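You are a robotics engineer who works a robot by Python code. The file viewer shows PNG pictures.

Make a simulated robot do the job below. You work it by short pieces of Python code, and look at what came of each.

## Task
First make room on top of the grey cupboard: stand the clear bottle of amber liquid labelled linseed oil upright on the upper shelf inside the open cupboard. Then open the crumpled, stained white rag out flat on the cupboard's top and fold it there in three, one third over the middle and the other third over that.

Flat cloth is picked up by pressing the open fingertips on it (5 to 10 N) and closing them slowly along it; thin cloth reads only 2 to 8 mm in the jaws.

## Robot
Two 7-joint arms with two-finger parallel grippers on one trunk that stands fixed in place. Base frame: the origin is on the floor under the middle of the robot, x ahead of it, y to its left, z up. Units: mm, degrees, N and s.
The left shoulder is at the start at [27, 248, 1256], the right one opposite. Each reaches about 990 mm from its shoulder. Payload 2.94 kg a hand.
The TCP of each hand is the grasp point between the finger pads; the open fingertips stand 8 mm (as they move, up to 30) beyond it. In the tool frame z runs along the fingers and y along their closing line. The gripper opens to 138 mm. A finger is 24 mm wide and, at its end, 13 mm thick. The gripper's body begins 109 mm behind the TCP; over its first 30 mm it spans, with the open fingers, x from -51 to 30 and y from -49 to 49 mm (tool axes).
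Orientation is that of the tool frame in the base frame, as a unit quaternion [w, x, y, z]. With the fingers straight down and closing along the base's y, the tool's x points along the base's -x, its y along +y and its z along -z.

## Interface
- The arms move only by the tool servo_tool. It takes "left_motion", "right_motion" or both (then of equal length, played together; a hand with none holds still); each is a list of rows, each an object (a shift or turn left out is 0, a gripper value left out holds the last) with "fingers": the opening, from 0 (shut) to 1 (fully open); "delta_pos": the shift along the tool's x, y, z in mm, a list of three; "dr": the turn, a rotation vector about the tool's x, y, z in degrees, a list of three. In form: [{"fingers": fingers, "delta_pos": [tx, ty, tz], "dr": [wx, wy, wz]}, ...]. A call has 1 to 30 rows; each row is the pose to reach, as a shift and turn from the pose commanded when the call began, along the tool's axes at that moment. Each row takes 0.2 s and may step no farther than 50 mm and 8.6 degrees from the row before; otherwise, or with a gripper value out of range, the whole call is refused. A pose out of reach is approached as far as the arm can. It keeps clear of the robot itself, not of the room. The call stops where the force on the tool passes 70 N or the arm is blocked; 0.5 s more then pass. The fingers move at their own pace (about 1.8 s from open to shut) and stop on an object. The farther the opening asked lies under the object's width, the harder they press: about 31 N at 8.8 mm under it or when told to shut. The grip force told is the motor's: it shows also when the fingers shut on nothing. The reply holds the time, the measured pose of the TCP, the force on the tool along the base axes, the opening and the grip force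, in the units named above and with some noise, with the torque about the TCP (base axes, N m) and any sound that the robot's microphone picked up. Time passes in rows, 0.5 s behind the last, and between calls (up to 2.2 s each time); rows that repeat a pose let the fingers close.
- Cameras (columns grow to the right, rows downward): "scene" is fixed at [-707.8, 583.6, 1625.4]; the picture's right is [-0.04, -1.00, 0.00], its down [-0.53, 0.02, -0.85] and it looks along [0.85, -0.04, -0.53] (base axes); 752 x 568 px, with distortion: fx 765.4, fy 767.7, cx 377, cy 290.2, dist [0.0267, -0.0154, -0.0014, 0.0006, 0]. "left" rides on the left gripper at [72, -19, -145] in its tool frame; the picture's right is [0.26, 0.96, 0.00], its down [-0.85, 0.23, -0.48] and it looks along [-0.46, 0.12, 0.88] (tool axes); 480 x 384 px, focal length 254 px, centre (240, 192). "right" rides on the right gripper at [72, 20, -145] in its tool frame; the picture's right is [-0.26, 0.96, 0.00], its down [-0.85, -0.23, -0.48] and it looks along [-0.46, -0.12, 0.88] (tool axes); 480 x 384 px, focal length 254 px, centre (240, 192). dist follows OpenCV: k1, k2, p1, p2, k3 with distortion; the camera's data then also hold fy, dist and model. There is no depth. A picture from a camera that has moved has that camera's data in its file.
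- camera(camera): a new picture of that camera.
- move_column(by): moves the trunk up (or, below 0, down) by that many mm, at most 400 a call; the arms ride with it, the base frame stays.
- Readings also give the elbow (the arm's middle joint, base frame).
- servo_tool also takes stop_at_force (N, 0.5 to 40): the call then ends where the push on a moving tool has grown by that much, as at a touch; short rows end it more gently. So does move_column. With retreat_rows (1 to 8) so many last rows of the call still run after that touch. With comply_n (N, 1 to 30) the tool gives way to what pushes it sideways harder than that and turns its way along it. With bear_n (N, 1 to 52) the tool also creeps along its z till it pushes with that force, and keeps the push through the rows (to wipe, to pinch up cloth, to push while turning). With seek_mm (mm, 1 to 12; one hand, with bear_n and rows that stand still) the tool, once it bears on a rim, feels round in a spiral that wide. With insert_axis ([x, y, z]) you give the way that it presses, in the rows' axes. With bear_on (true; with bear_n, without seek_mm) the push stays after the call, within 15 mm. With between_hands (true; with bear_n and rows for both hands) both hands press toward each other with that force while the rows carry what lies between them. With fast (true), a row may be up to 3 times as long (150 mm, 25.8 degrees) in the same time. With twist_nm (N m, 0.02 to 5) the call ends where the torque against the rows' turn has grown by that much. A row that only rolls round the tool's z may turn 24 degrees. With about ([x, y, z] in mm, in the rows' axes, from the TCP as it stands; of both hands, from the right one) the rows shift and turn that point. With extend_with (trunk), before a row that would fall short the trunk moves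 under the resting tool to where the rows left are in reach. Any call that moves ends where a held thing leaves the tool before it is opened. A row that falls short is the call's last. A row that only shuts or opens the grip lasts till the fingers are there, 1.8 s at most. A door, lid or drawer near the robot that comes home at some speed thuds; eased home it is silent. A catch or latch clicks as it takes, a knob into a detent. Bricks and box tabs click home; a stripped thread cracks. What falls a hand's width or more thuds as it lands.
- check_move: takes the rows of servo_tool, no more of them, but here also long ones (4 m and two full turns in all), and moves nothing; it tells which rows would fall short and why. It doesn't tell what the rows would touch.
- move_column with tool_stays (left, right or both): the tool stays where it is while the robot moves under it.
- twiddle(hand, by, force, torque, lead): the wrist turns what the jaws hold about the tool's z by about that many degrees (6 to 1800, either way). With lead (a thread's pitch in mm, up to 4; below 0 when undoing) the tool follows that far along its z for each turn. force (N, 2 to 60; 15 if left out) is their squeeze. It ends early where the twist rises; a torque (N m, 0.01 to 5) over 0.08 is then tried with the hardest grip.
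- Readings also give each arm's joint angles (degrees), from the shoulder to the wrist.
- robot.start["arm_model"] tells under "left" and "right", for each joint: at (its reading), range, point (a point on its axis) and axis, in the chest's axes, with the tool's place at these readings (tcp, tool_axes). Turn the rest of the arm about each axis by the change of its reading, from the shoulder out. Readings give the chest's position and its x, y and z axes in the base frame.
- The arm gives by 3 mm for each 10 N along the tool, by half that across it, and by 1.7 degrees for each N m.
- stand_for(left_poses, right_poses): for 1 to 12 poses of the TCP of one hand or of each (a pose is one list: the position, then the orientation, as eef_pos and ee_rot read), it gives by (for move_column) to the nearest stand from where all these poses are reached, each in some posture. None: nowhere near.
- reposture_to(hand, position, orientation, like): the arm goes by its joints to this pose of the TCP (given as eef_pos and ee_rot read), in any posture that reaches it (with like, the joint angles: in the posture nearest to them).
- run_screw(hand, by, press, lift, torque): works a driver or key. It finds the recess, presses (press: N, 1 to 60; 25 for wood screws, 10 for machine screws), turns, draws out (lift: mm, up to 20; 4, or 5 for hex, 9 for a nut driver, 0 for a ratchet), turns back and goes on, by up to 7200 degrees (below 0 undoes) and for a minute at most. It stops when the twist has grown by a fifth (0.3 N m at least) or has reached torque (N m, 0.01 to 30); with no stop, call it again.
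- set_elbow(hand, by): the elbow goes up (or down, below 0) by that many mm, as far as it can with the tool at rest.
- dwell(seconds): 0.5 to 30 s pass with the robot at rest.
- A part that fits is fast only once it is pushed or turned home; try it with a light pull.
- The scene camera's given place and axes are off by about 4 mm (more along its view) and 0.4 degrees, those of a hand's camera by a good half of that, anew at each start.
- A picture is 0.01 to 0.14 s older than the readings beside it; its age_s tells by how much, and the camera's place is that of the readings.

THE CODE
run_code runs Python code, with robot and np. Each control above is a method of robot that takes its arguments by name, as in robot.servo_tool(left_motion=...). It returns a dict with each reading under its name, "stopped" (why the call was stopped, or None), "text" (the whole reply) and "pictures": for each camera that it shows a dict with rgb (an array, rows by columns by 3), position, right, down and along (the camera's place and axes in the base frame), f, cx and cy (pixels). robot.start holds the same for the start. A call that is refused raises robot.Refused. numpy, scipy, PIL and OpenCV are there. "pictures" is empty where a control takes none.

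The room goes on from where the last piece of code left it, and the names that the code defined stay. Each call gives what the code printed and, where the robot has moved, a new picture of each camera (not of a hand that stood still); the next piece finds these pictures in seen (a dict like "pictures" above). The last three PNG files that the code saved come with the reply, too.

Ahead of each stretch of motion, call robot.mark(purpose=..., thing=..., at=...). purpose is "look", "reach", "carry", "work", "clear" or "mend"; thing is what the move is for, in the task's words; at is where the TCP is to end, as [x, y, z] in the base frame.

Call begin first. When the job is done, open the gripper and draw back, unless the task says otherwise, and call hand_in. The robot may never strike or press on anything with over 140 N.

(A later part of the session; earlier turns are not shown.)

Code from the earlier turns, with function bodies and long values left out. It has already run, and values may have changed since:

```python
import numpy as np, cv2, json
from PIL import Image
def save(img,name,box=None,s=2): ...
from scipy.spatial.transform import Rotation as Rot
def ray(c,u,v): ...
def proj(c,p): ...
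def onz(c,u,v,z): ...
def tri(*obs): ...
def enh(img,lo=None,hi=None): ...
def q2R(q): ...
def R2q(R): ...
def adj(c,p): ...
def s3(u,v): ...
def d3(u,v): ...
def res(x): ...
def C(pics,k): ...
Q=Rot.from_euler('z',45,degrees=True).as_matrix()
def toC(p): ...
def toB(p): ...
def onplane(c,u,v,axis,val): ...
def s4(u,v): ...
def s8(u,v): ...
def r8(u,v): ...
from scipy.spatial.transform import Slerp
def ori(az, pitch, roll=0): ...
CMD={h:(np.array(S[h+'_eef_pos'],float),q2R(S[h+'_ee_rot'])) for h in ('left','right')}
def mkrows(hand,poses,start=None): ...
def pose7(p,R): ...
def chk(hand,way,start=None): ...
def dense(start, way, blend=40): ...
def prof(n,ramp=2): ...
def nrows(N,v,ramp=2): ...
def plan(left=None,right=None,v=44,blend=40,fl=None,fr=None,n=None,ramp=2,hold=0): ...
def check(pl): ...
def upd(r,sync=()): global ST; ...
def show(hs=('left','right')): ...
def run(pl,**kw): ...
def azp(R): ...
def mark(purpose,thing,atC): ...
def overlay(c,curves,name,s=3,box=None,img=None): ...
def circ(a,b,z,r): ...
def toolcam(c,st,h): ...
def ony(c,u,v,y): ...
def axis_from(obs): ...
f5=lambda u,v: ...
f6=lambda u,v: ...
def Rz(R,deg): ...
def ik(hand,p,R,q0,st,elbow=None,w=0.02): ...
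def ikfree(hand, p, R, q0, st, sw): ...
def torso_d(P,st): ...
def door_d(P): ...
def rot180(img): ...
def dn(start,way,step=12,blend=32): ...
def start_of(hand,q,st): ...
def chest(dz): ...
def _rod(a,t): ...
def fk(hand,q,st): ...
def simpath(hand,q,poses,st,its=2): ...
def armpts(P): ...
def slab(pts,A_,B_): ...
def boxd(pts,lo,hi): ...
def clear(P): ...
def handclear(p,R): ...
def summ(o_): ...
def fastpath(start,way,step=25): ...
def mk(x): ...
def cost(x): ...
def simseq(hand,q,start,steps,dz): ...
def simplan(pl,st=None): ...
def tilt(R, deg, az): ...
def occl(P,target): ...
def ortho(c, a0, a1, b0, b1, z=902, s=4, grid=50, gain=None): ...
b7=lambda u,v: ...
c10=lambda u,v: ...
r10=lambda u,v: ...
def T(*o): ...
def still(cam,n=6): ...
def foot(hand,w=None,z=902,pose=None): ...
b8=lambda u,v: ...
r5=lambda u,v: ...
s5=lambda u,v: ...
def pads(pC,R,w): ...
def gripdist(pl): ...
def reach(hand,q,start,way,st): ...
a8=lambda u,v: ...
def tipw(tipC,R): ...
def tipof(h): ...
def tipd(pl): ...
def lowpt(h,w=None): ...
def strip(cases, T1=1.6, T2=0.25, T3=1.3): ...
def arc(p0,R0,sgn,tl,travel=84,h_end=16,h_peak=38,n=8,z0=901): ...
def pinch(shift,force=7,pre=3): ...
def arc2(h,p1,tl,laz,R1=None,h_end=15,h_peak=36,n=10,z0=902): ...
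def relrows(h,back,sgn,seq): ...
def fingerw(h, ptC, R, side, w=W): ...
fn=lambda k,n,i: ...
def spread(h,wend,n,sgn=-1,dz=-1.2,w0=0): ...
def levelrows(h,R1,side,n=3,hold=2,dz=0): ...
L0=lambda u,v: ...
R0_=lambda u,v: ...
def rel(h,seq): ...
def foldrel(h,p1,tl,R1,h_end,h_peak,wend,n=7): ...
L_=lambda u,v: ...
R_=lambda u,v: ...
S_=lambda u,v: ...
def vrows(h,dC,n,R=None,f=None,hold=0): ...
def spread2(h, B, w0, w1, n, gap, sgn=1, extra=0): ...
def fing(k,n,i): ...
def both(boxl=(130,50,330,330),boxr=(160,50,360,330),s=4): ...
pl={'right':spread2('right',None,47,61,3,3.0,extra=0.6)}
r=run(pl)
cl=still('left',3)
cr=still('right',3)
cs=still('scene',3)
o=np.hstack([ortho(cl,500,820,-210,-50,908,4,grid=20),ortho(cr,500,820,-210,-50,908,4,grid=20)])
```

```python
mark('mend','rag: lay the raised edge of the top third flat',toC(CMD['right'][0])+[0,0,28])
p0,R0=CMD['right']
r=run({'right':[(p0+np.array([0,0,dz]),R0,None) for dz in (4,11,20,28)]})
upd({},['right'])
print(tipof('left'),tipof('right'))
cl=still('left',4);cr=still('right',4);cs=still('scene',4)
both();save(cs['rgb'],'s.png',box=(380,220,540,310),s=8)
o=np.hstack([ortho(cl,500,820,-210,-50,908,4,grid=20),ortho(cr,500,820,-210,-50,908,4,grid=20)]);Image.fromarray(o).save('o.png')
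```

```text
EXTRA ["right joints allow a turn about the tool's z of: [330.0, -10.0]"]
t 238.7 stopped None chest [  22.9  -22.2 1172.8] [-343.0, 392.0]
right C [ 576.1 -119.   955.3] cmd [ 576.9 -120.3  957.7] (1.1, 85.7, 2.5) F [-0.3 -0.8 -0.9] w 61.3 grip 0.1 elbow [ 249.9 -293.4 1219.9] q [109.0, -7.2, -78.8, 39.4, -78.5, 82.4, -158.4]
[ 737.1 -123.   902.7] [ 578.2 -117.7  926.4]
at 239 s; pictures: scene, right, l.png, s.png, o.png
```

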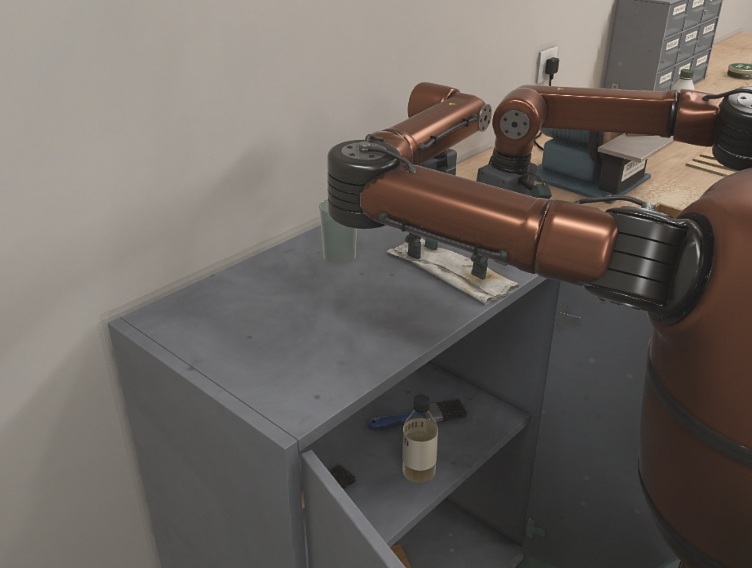

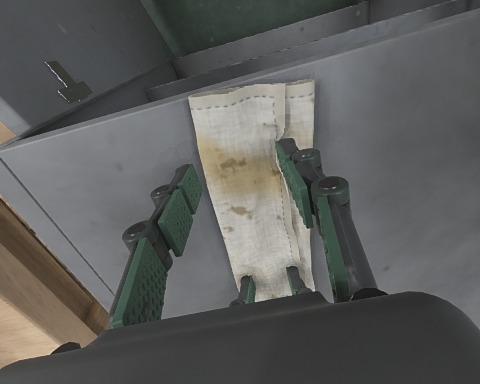

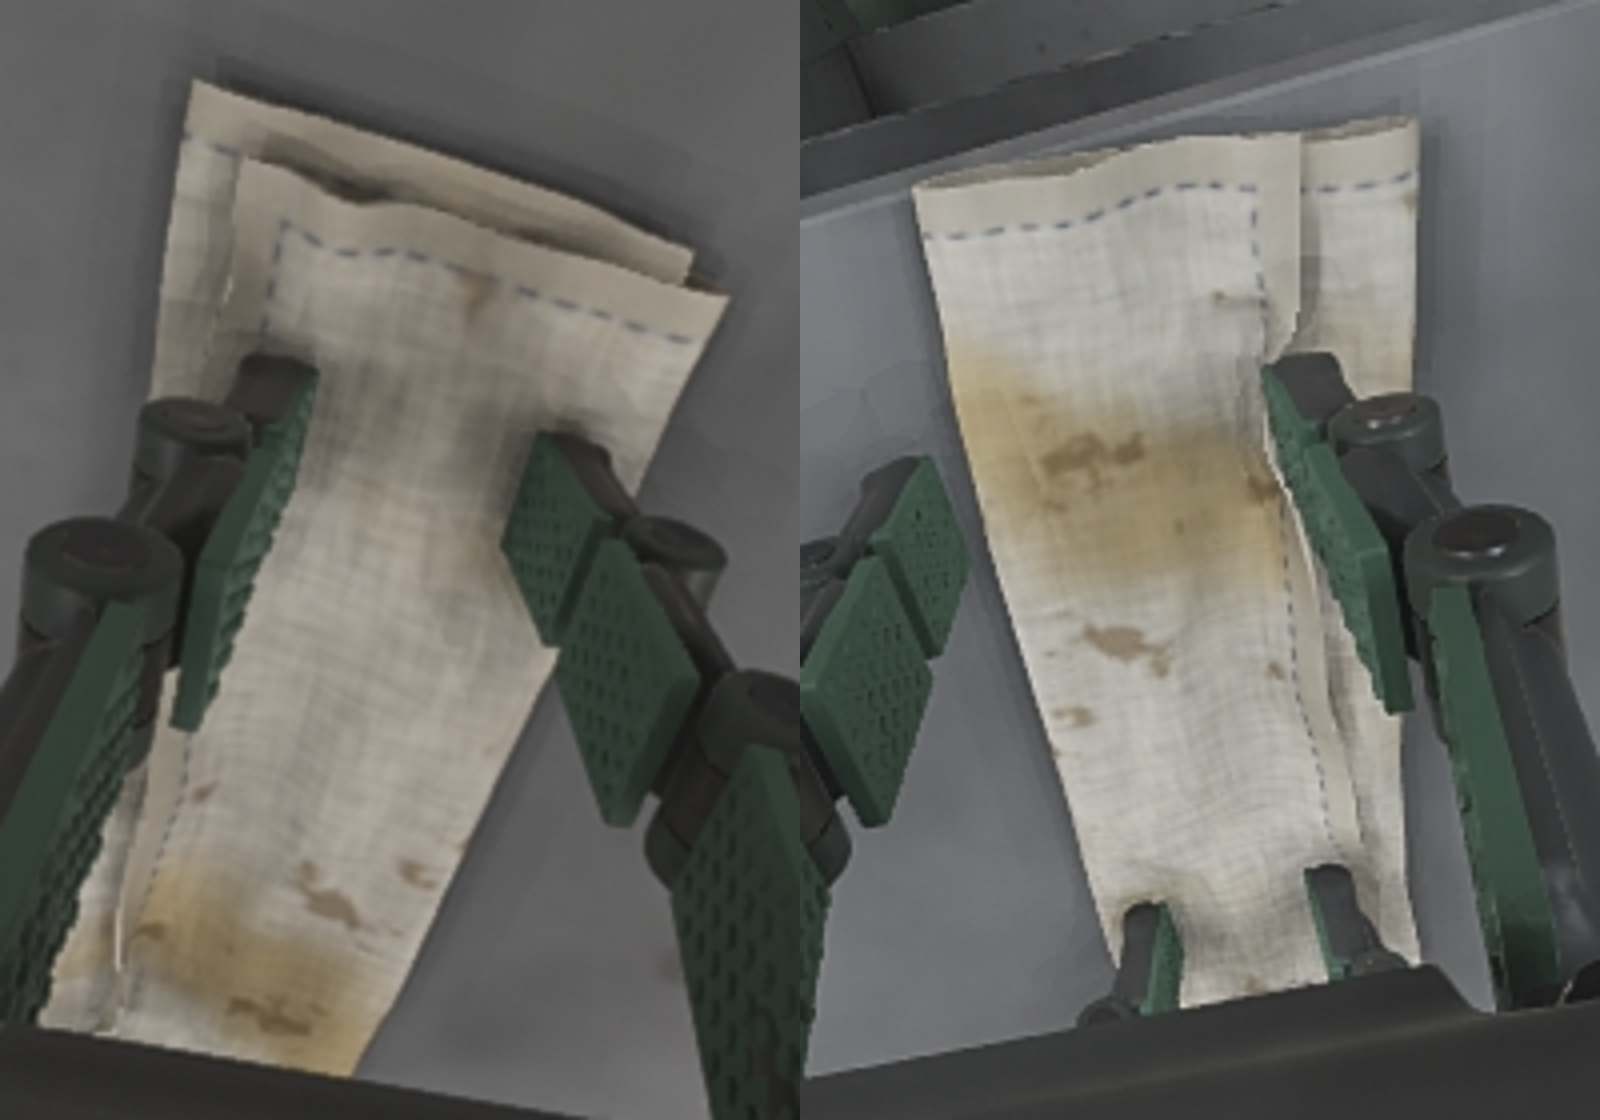

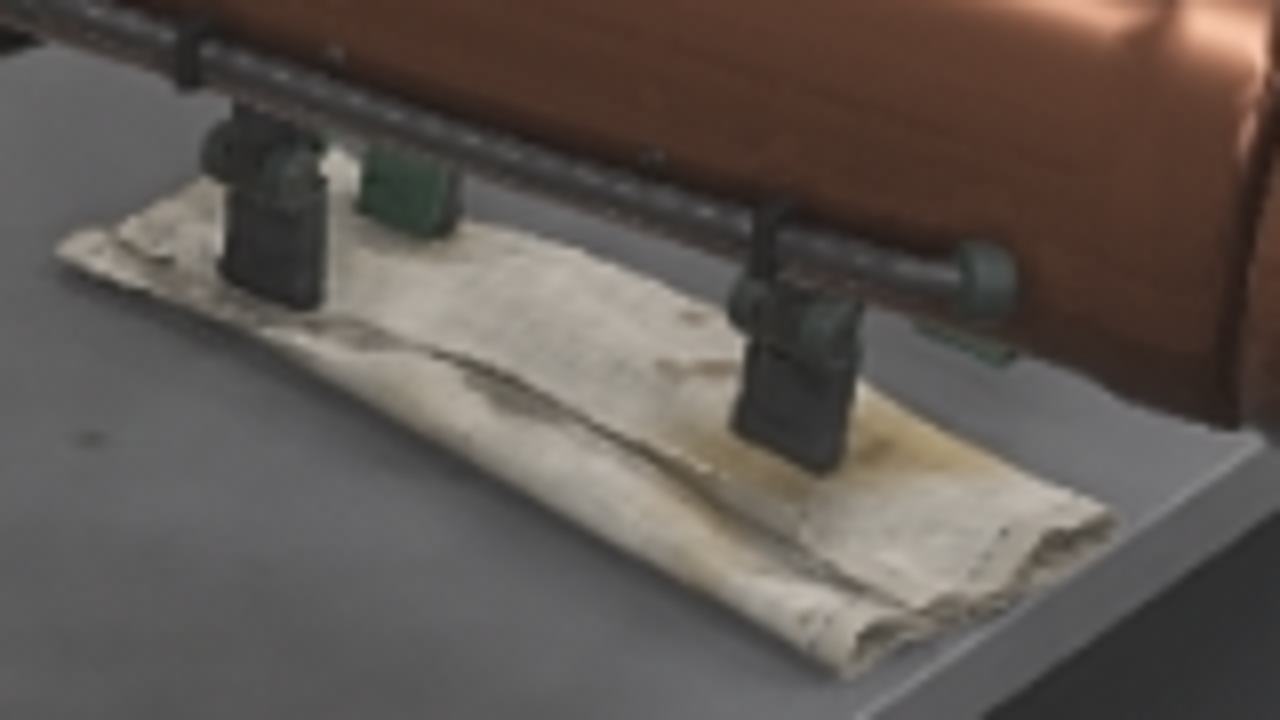

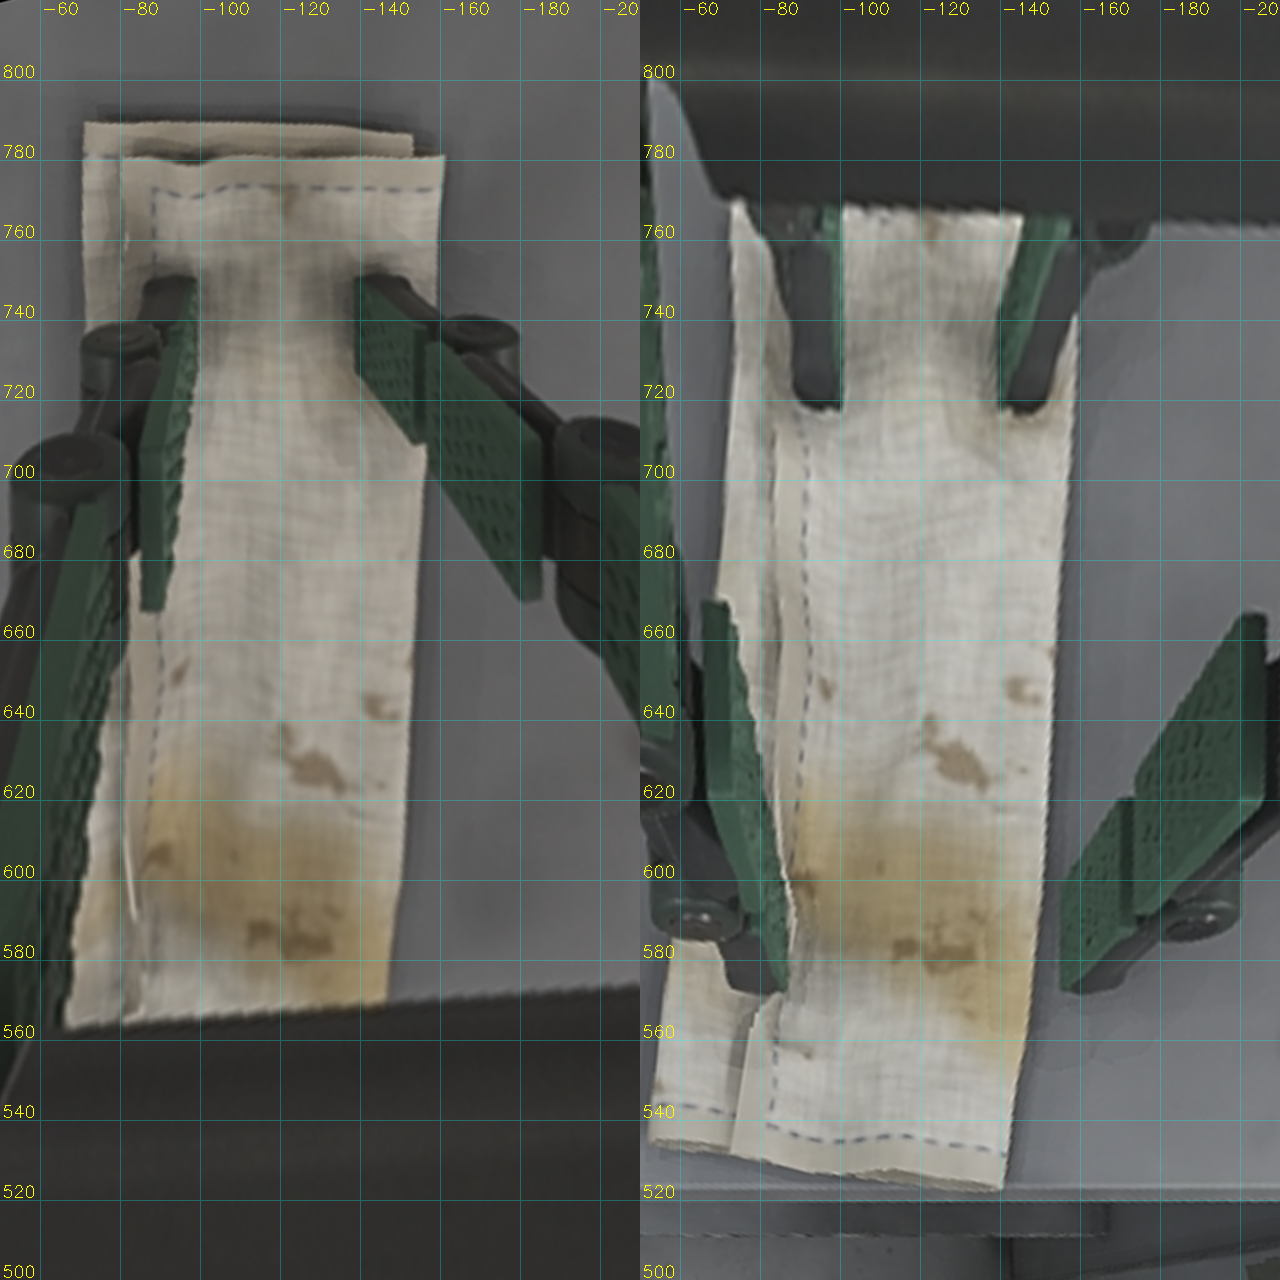

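```python
mark('work','rag: slide the folded rag in from the front edge',toC(CMD['left'][0])+[22,0,0])
RR13=tilt(ori(-2,86),3.5,88)
pr=plan(right=[tipw((611,-117,922),RR13)],v=8,n=6,fr=30/138)
n=len(pr['right']); s_,_=prof(n,2); p0,R0=CMD['left']
pl={'left':[(p0+toB([22*u,0,0.5*min(1,3*u)]),R0,None) for u in s_],'right':pr['right']}
print(check(pl))
r=run(pl)
print(tipof('left'),tipof('right'))
cl=still('left',4);cr=still('right',4);cs=still('scene',4)
both();save(cs['rgb'],'s.png',box=(370,215,530,305),s=8)
o=np.hstack([ortho(cl,510,830,-210,-30,908,4,grid=20),ortho(cr,510,830,-210,-30,908,4,grid=20)]);Image.fromarray(o).save('o.png')
```

```text
(7, 'every row is in reach')
EXTRA ["left joints allow a turn about the tool's z of: [70.0, -270.0]", "right joints allow a turn about the tool's z of: [340.0, 0.0]"]
t 240.9 stopped None chest [  23.1  -22.1 1172.8] [-343.0, 392.0]
left C [ 757.7 -123.   930.4] cmd [ 759.4 -122.8  929.7] (-179.8, 89.8, -3.1) F [-1.4  0.8  4.7] w 46.2 grip 0.4 elbow [ 597.   185.5 1190.8] q [69.0, 74.4, -59.0, 93.1, 90.6, -92.9, -101.1]
right C [ 609.1 -119.8  951. ] cmd [ 608.9 -118.7  950.9] (-1.9, 86.2, 3.3) F [ 0.5  0.1 -0.6] w 30.0 grip 0.1 elbow [ 260.9 -233.3 1208.1] q [110.5, -17.0, -78.3, 17.9, -76.5, 84.4, -167.0]
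[ 757.6 -121.4  901.4] [ 611.1 -118.2  922.1]
at 241 s; pictures: scene, right, left, l.png, s.png, o.png
```

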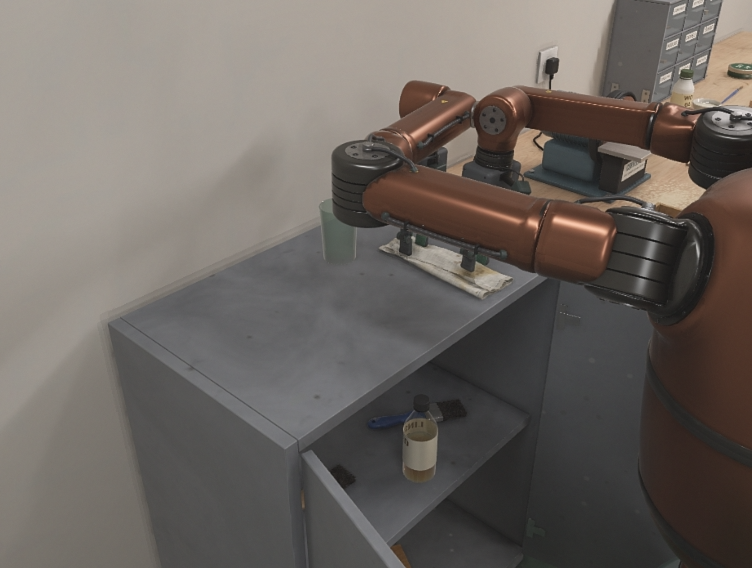

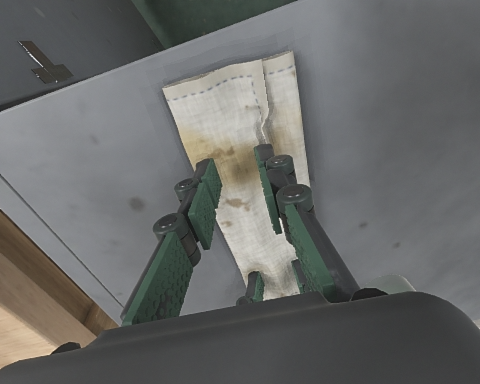

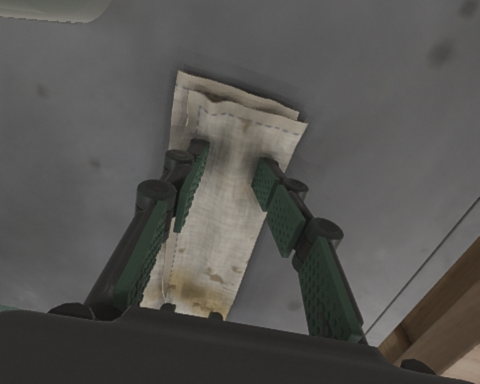

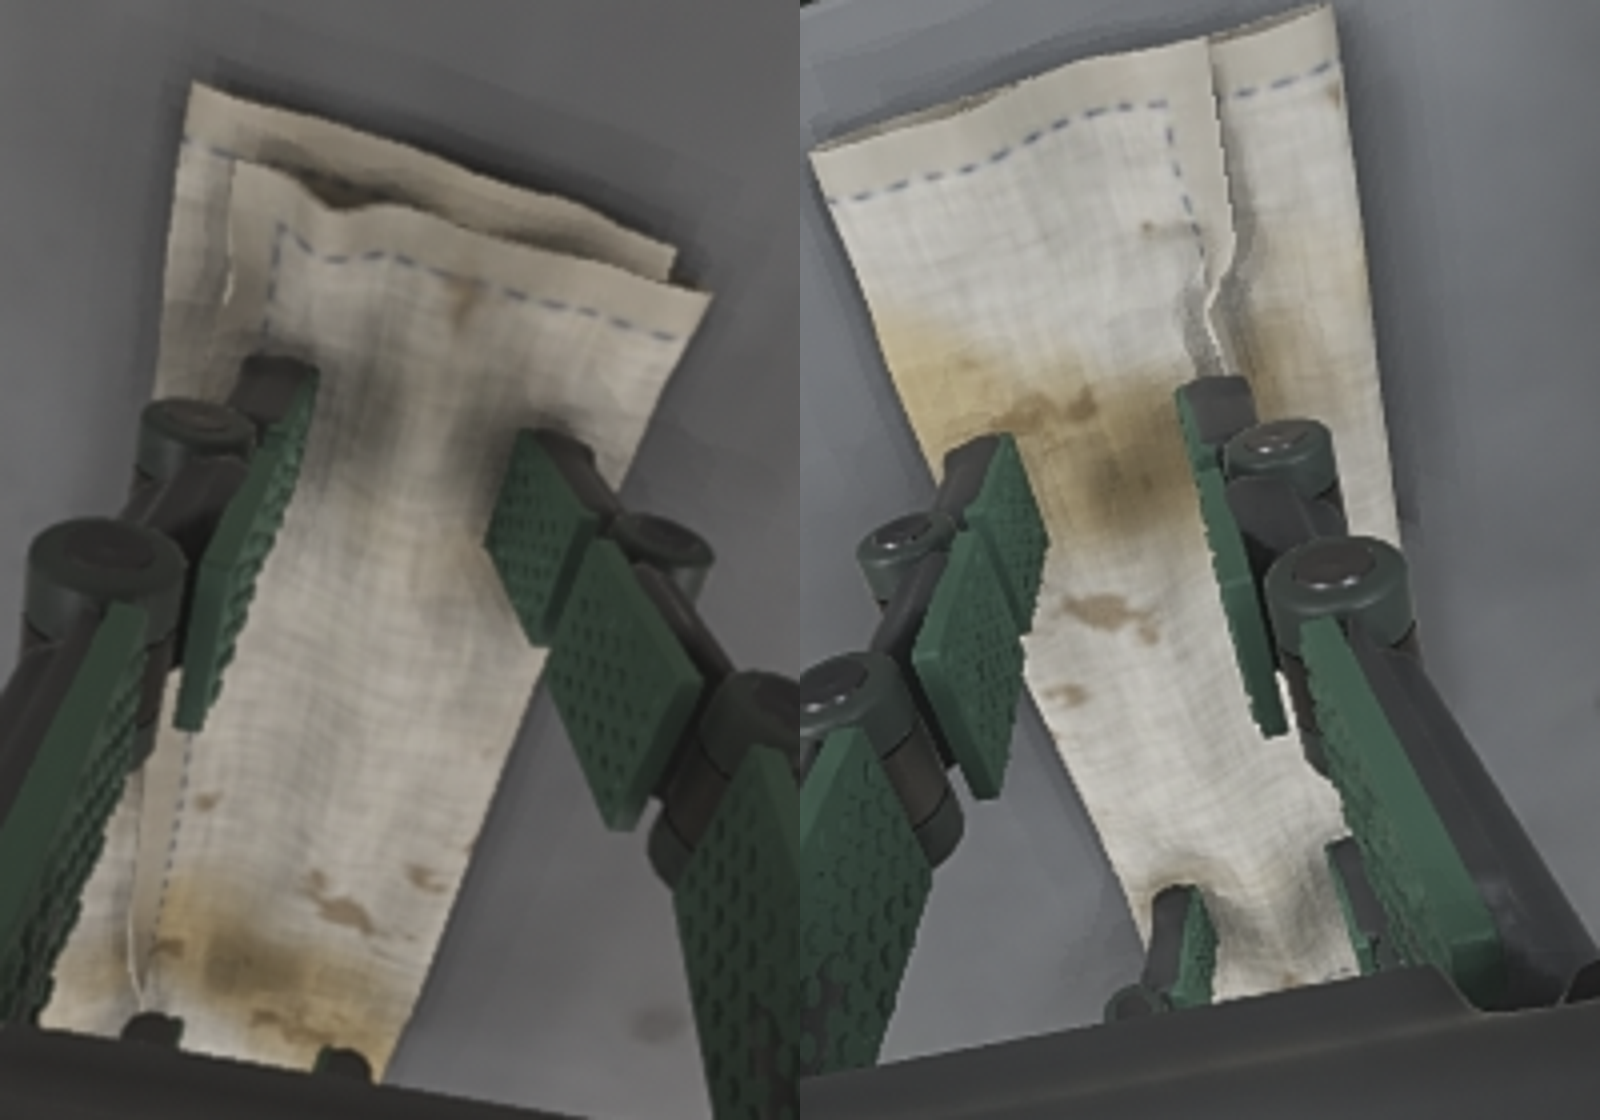

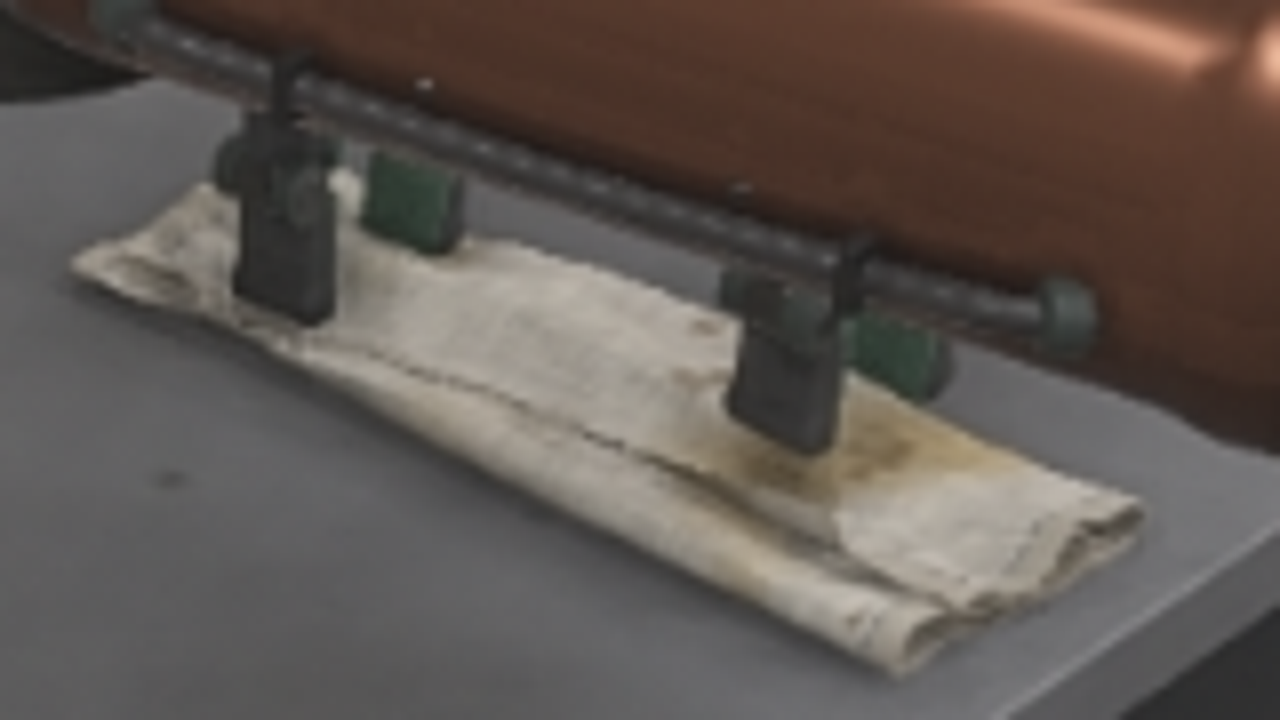

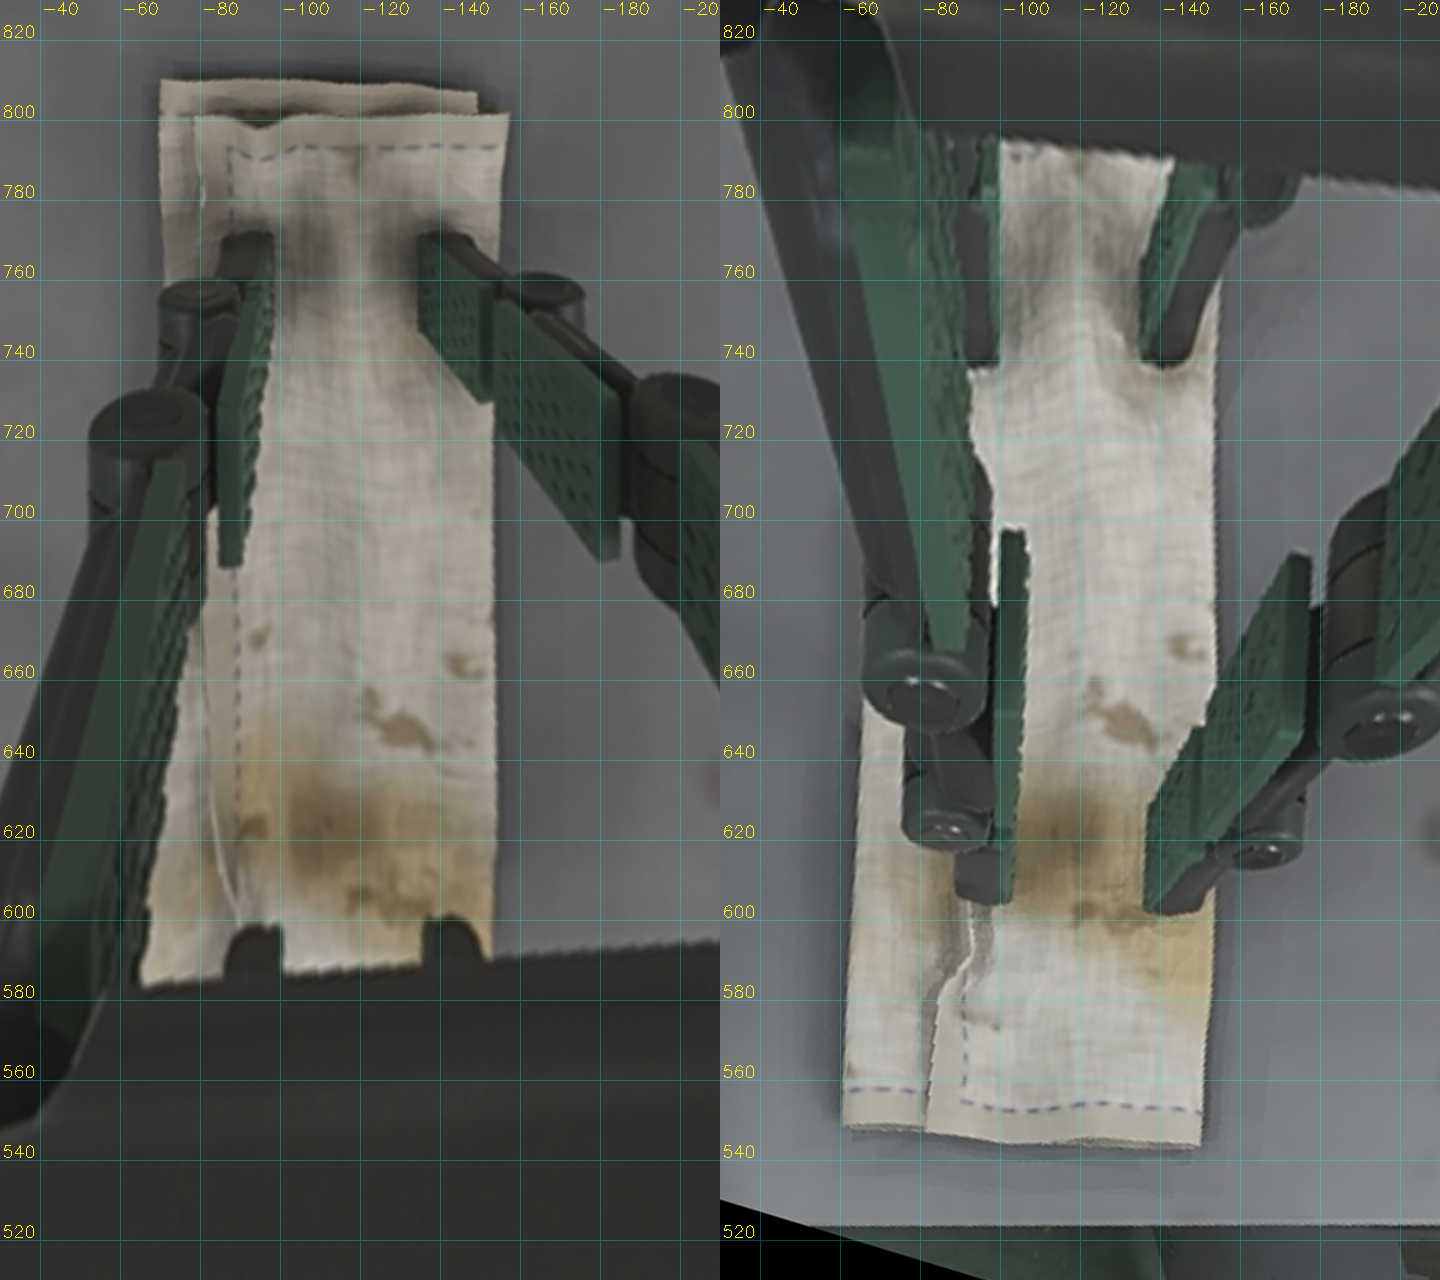

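```python
mark('work','rag: smooth the hem of the top third',(603,-118,931))
tr_=tipof('right'); p0,R0=CMD['right']
d=np.array([605,-124.5,902.5])-tr_
L=[(p0+toB(np.array([d[0]*u,d[1]*u,d[2]*v])),R0,None) for u,v in ((0.6,0.2),(1,0.55),(1,0.88),(1,1))]
keep=CMD['right']; CMD['right']=(L[-1][0],R0)
L+=spread2('right',None,30,46,3,2.6,extra=0.0); CMD['right']=keep
pl={'right':L}
print(check(pl))
r=run(pl)
print(tipof('left'),tipof('right'))
for h in ('left','right'): print(h,[round(float(x),3) for x in Q.T@np.array(r[h+'_wrist_torque'])],r[h+'_mean force'] if h+'_mean force' in r else None)
cl=still('left',4);cr=still('right',4);cs=still('scene',4)
both();save(cs['rgb'],'s.png',box=(370,215,530,305),s=8)
o=np.hstack([ortho(cl,510,830,-210,-30,908,4,grid=20),ortho(cr,510,830,-210,-30,908,4,grid=20)]);Image.fromarray(o).save('o.png')
```

```text
(9, 'every row is in reach')
EXTRA ["right joints allow a turn about the tool's z of: [330.0, 0.0]"]
t 242.9 stopped None chest [  22.7  -22.1 1172.8] [-343.0, 392.0]
right C [ 603.7 -118.9  932.5] cmd [ 603.2 -116.5  930.7] (-2.1, 86.1, 2.3) F [ 0.6 -0.6  5.5] w 46.5 grip 0.1 elbow [ 256.9 -243.  1200.5] q [108.9, -16.1, -79.6, 21.8, -77.9, 82.8, -164.4]
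[ 757.5 -121.4  901.4] [ 605.7 -117.8  903.6]
left [-0.042, 0.014, -0.03] [-0.52, -0.68, 5.0]
right [-0.134, 0.035, 0.04] [1.22, 0.58, 4.95]
at 243 s; pictures: scene, right, l.png, s.png, o.png
```

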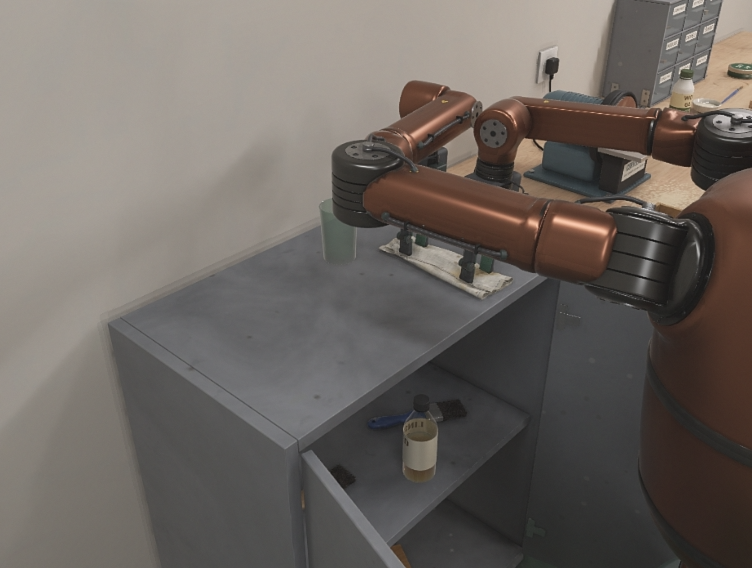

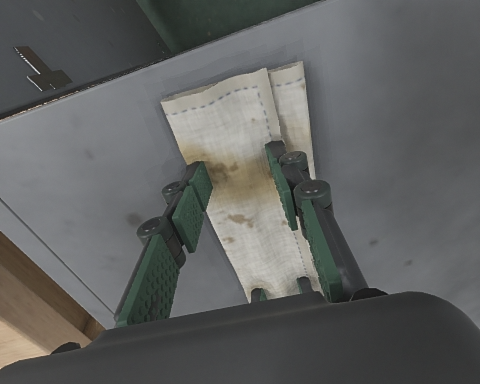

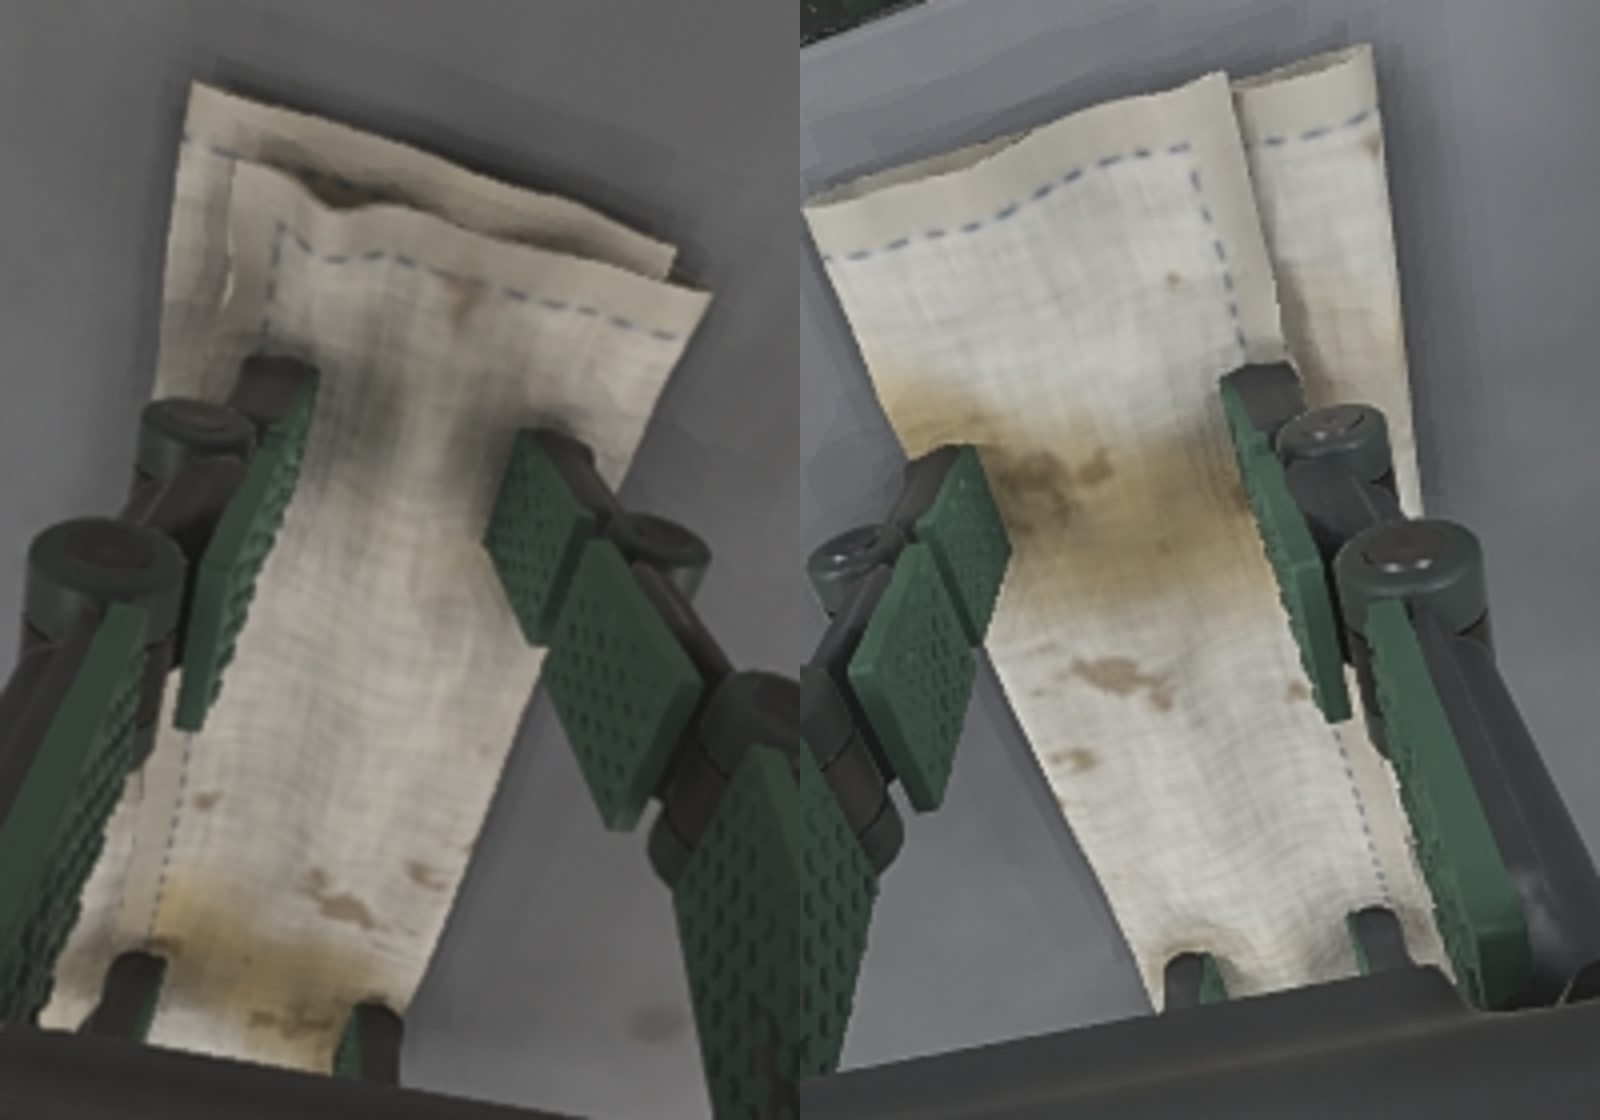

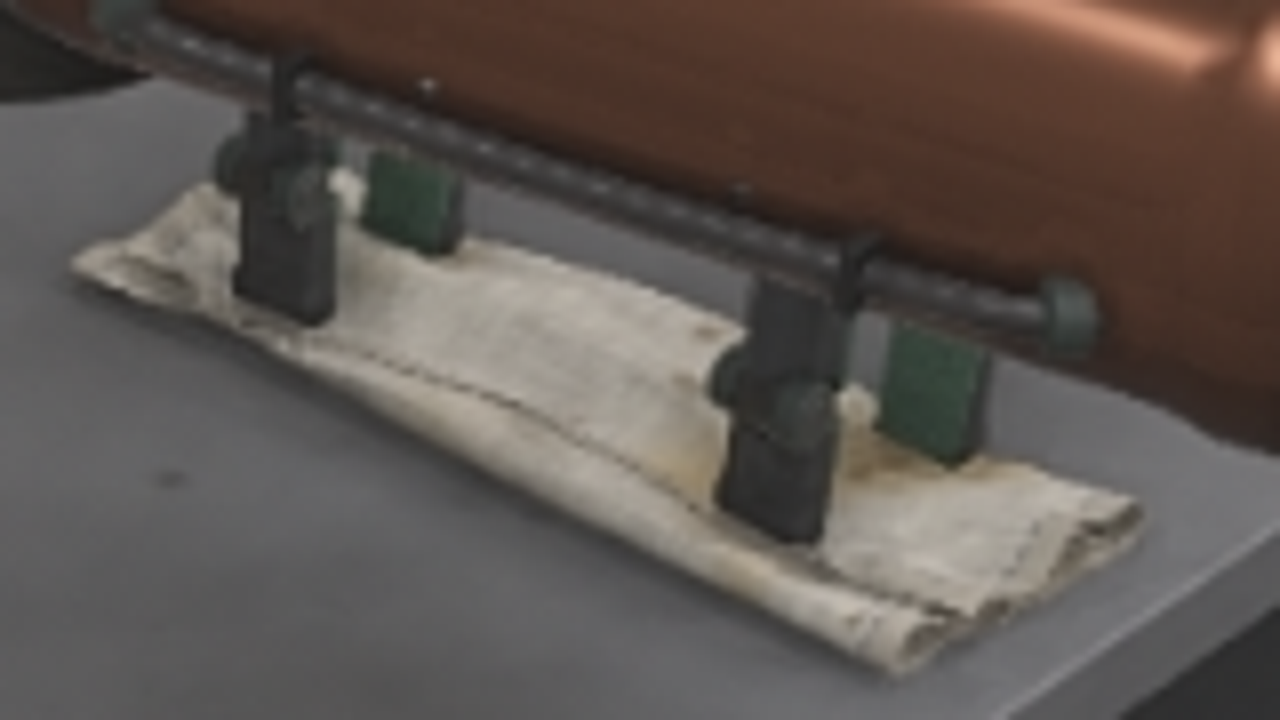

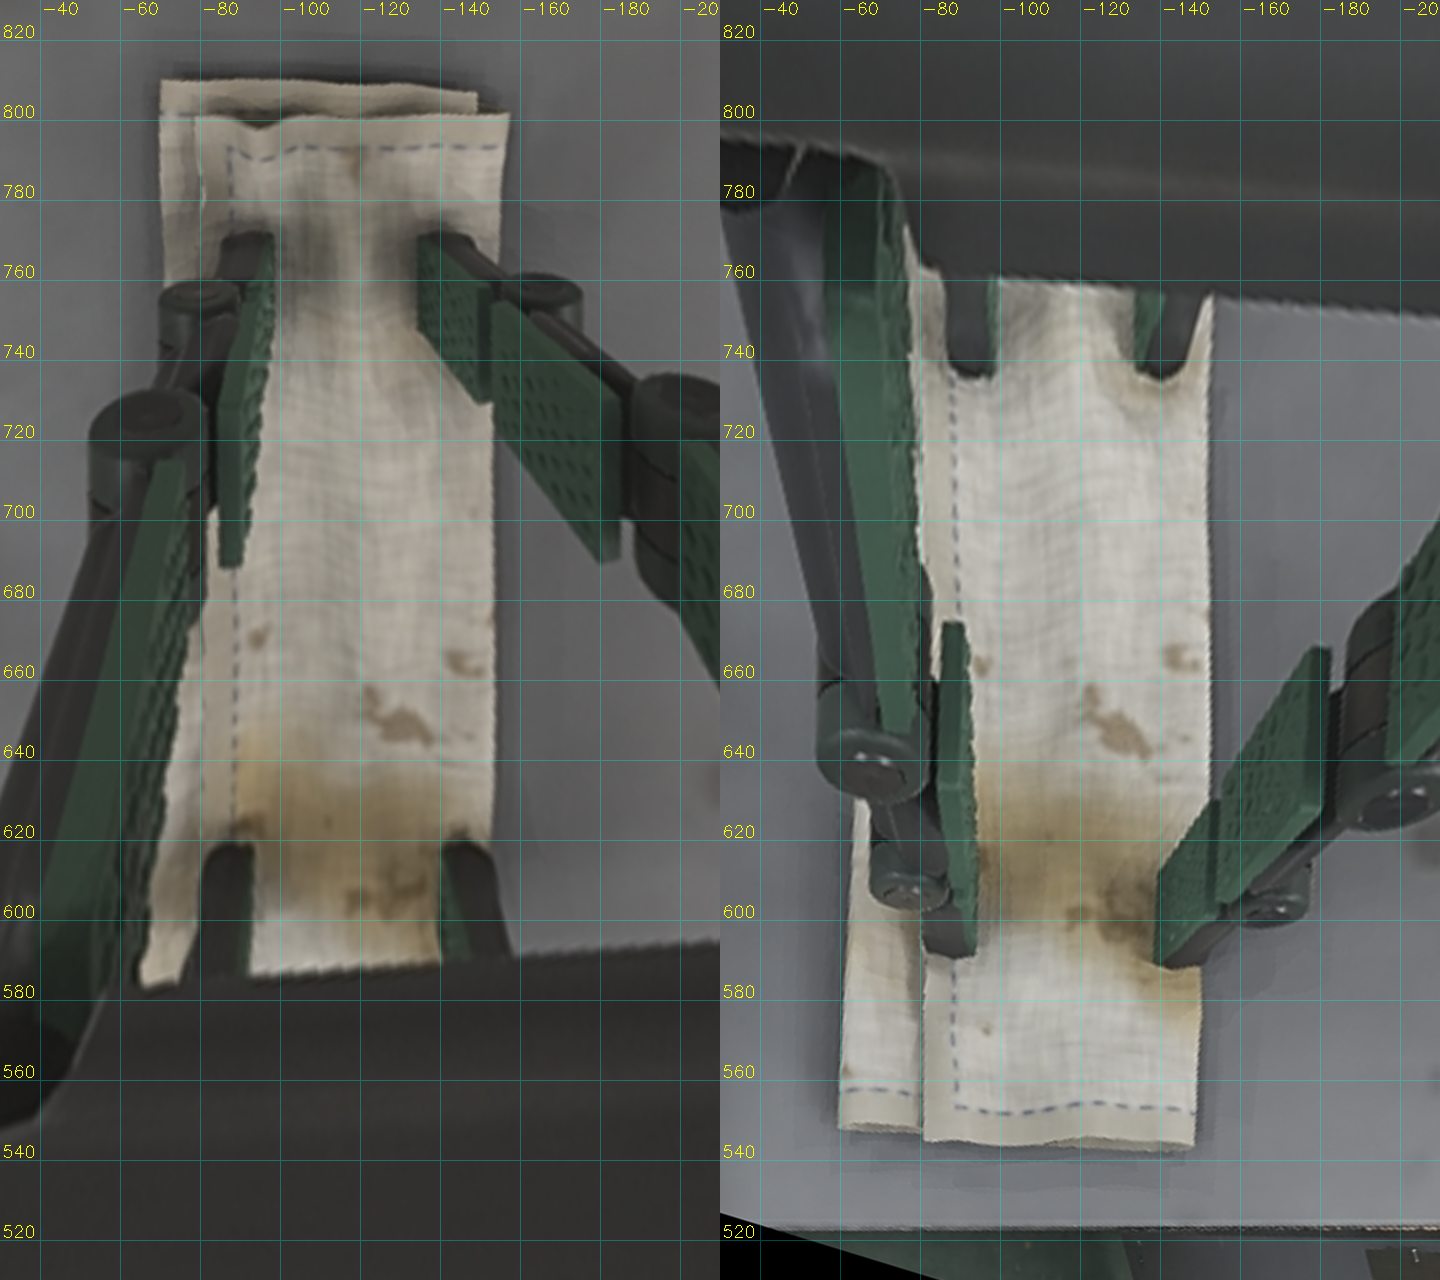

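```python
mark('clear','rag',toC(CMD['left'][0])+[-8,0,100])
pl={}
for h in ('left','right'):
    p0,R0=CMD[h]; R1=ori(-181,90) if h=='left' else ori(-5,82); sl=Slerp([0,1],Rot.from_matrix([R0,R1]))
    da=-8 if h=='left' else -22
    pl[h]=[(p0+toB([da*u,0,dz]),sl(u).as_matrix(),None) for dz,u in ((2,0),(5,0),(10,0),(22,0),(42,0.2),(66,0.5),(88,0.82),(100,1))]
print(check(pl))
r=run(pl)
upd({},['left','right'])
print(tipof('left'),tipof('right'))
cl=still('left',6);cr=still('right',6);cs=still('scene',6)
both((150,70,330,330),(170,60,350,320));save(cs['rgb'],'s.png',box=(370,215,530,305),s=8)
o=np.hstack([ortho(cl,510,830,-190,-30,908,4,grid=20),ortho(cr,510,830,-190,-30,908,4,grid=20)]);Image.fromarray(o).save('o.png')
```

```text
(8, 'every row is in reach')
EXTRA ["left joints allow a turn about the tool's z of: [70.0, -270.0]", "right joints allow a turn about the tool's z of: [320.0, -20.0]"]
t 246.0 stopped None chest [  24.4  -23.7 1171.9] [-343.0, 392.0]
left C [ 751.7 -121.3 1028. ] cmd [ 751.4 -122.8 1029.7] (179.3, 89.8, -0.4) F [0.  0.6 0. ] w 48.1 grip 0.1 elbow [ 588.8  189.6 1224.2] q [74.9, 77.8, -53.7, 94.2, 96.1, -100.2, -101.5]
right C [ 582.4 -116.5 1031.3] cmd [ 581.2 -116.5 1030.7] (-4.9, 82.3, 0.0) F [ 0.4  1.  -0.2] w 46.5 grip 0.1 elbow [ 244.7 -288.5 1269.6] q [116.5, -5.3, -76.7, 40.4, -77.8, 85.3, -150.7]
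[ 751.6 -121.   999. ] [ 586.3 -116.8 1002.6]
at 246 s; pictures: scene, right, left, l.png, s.png, o.png
```

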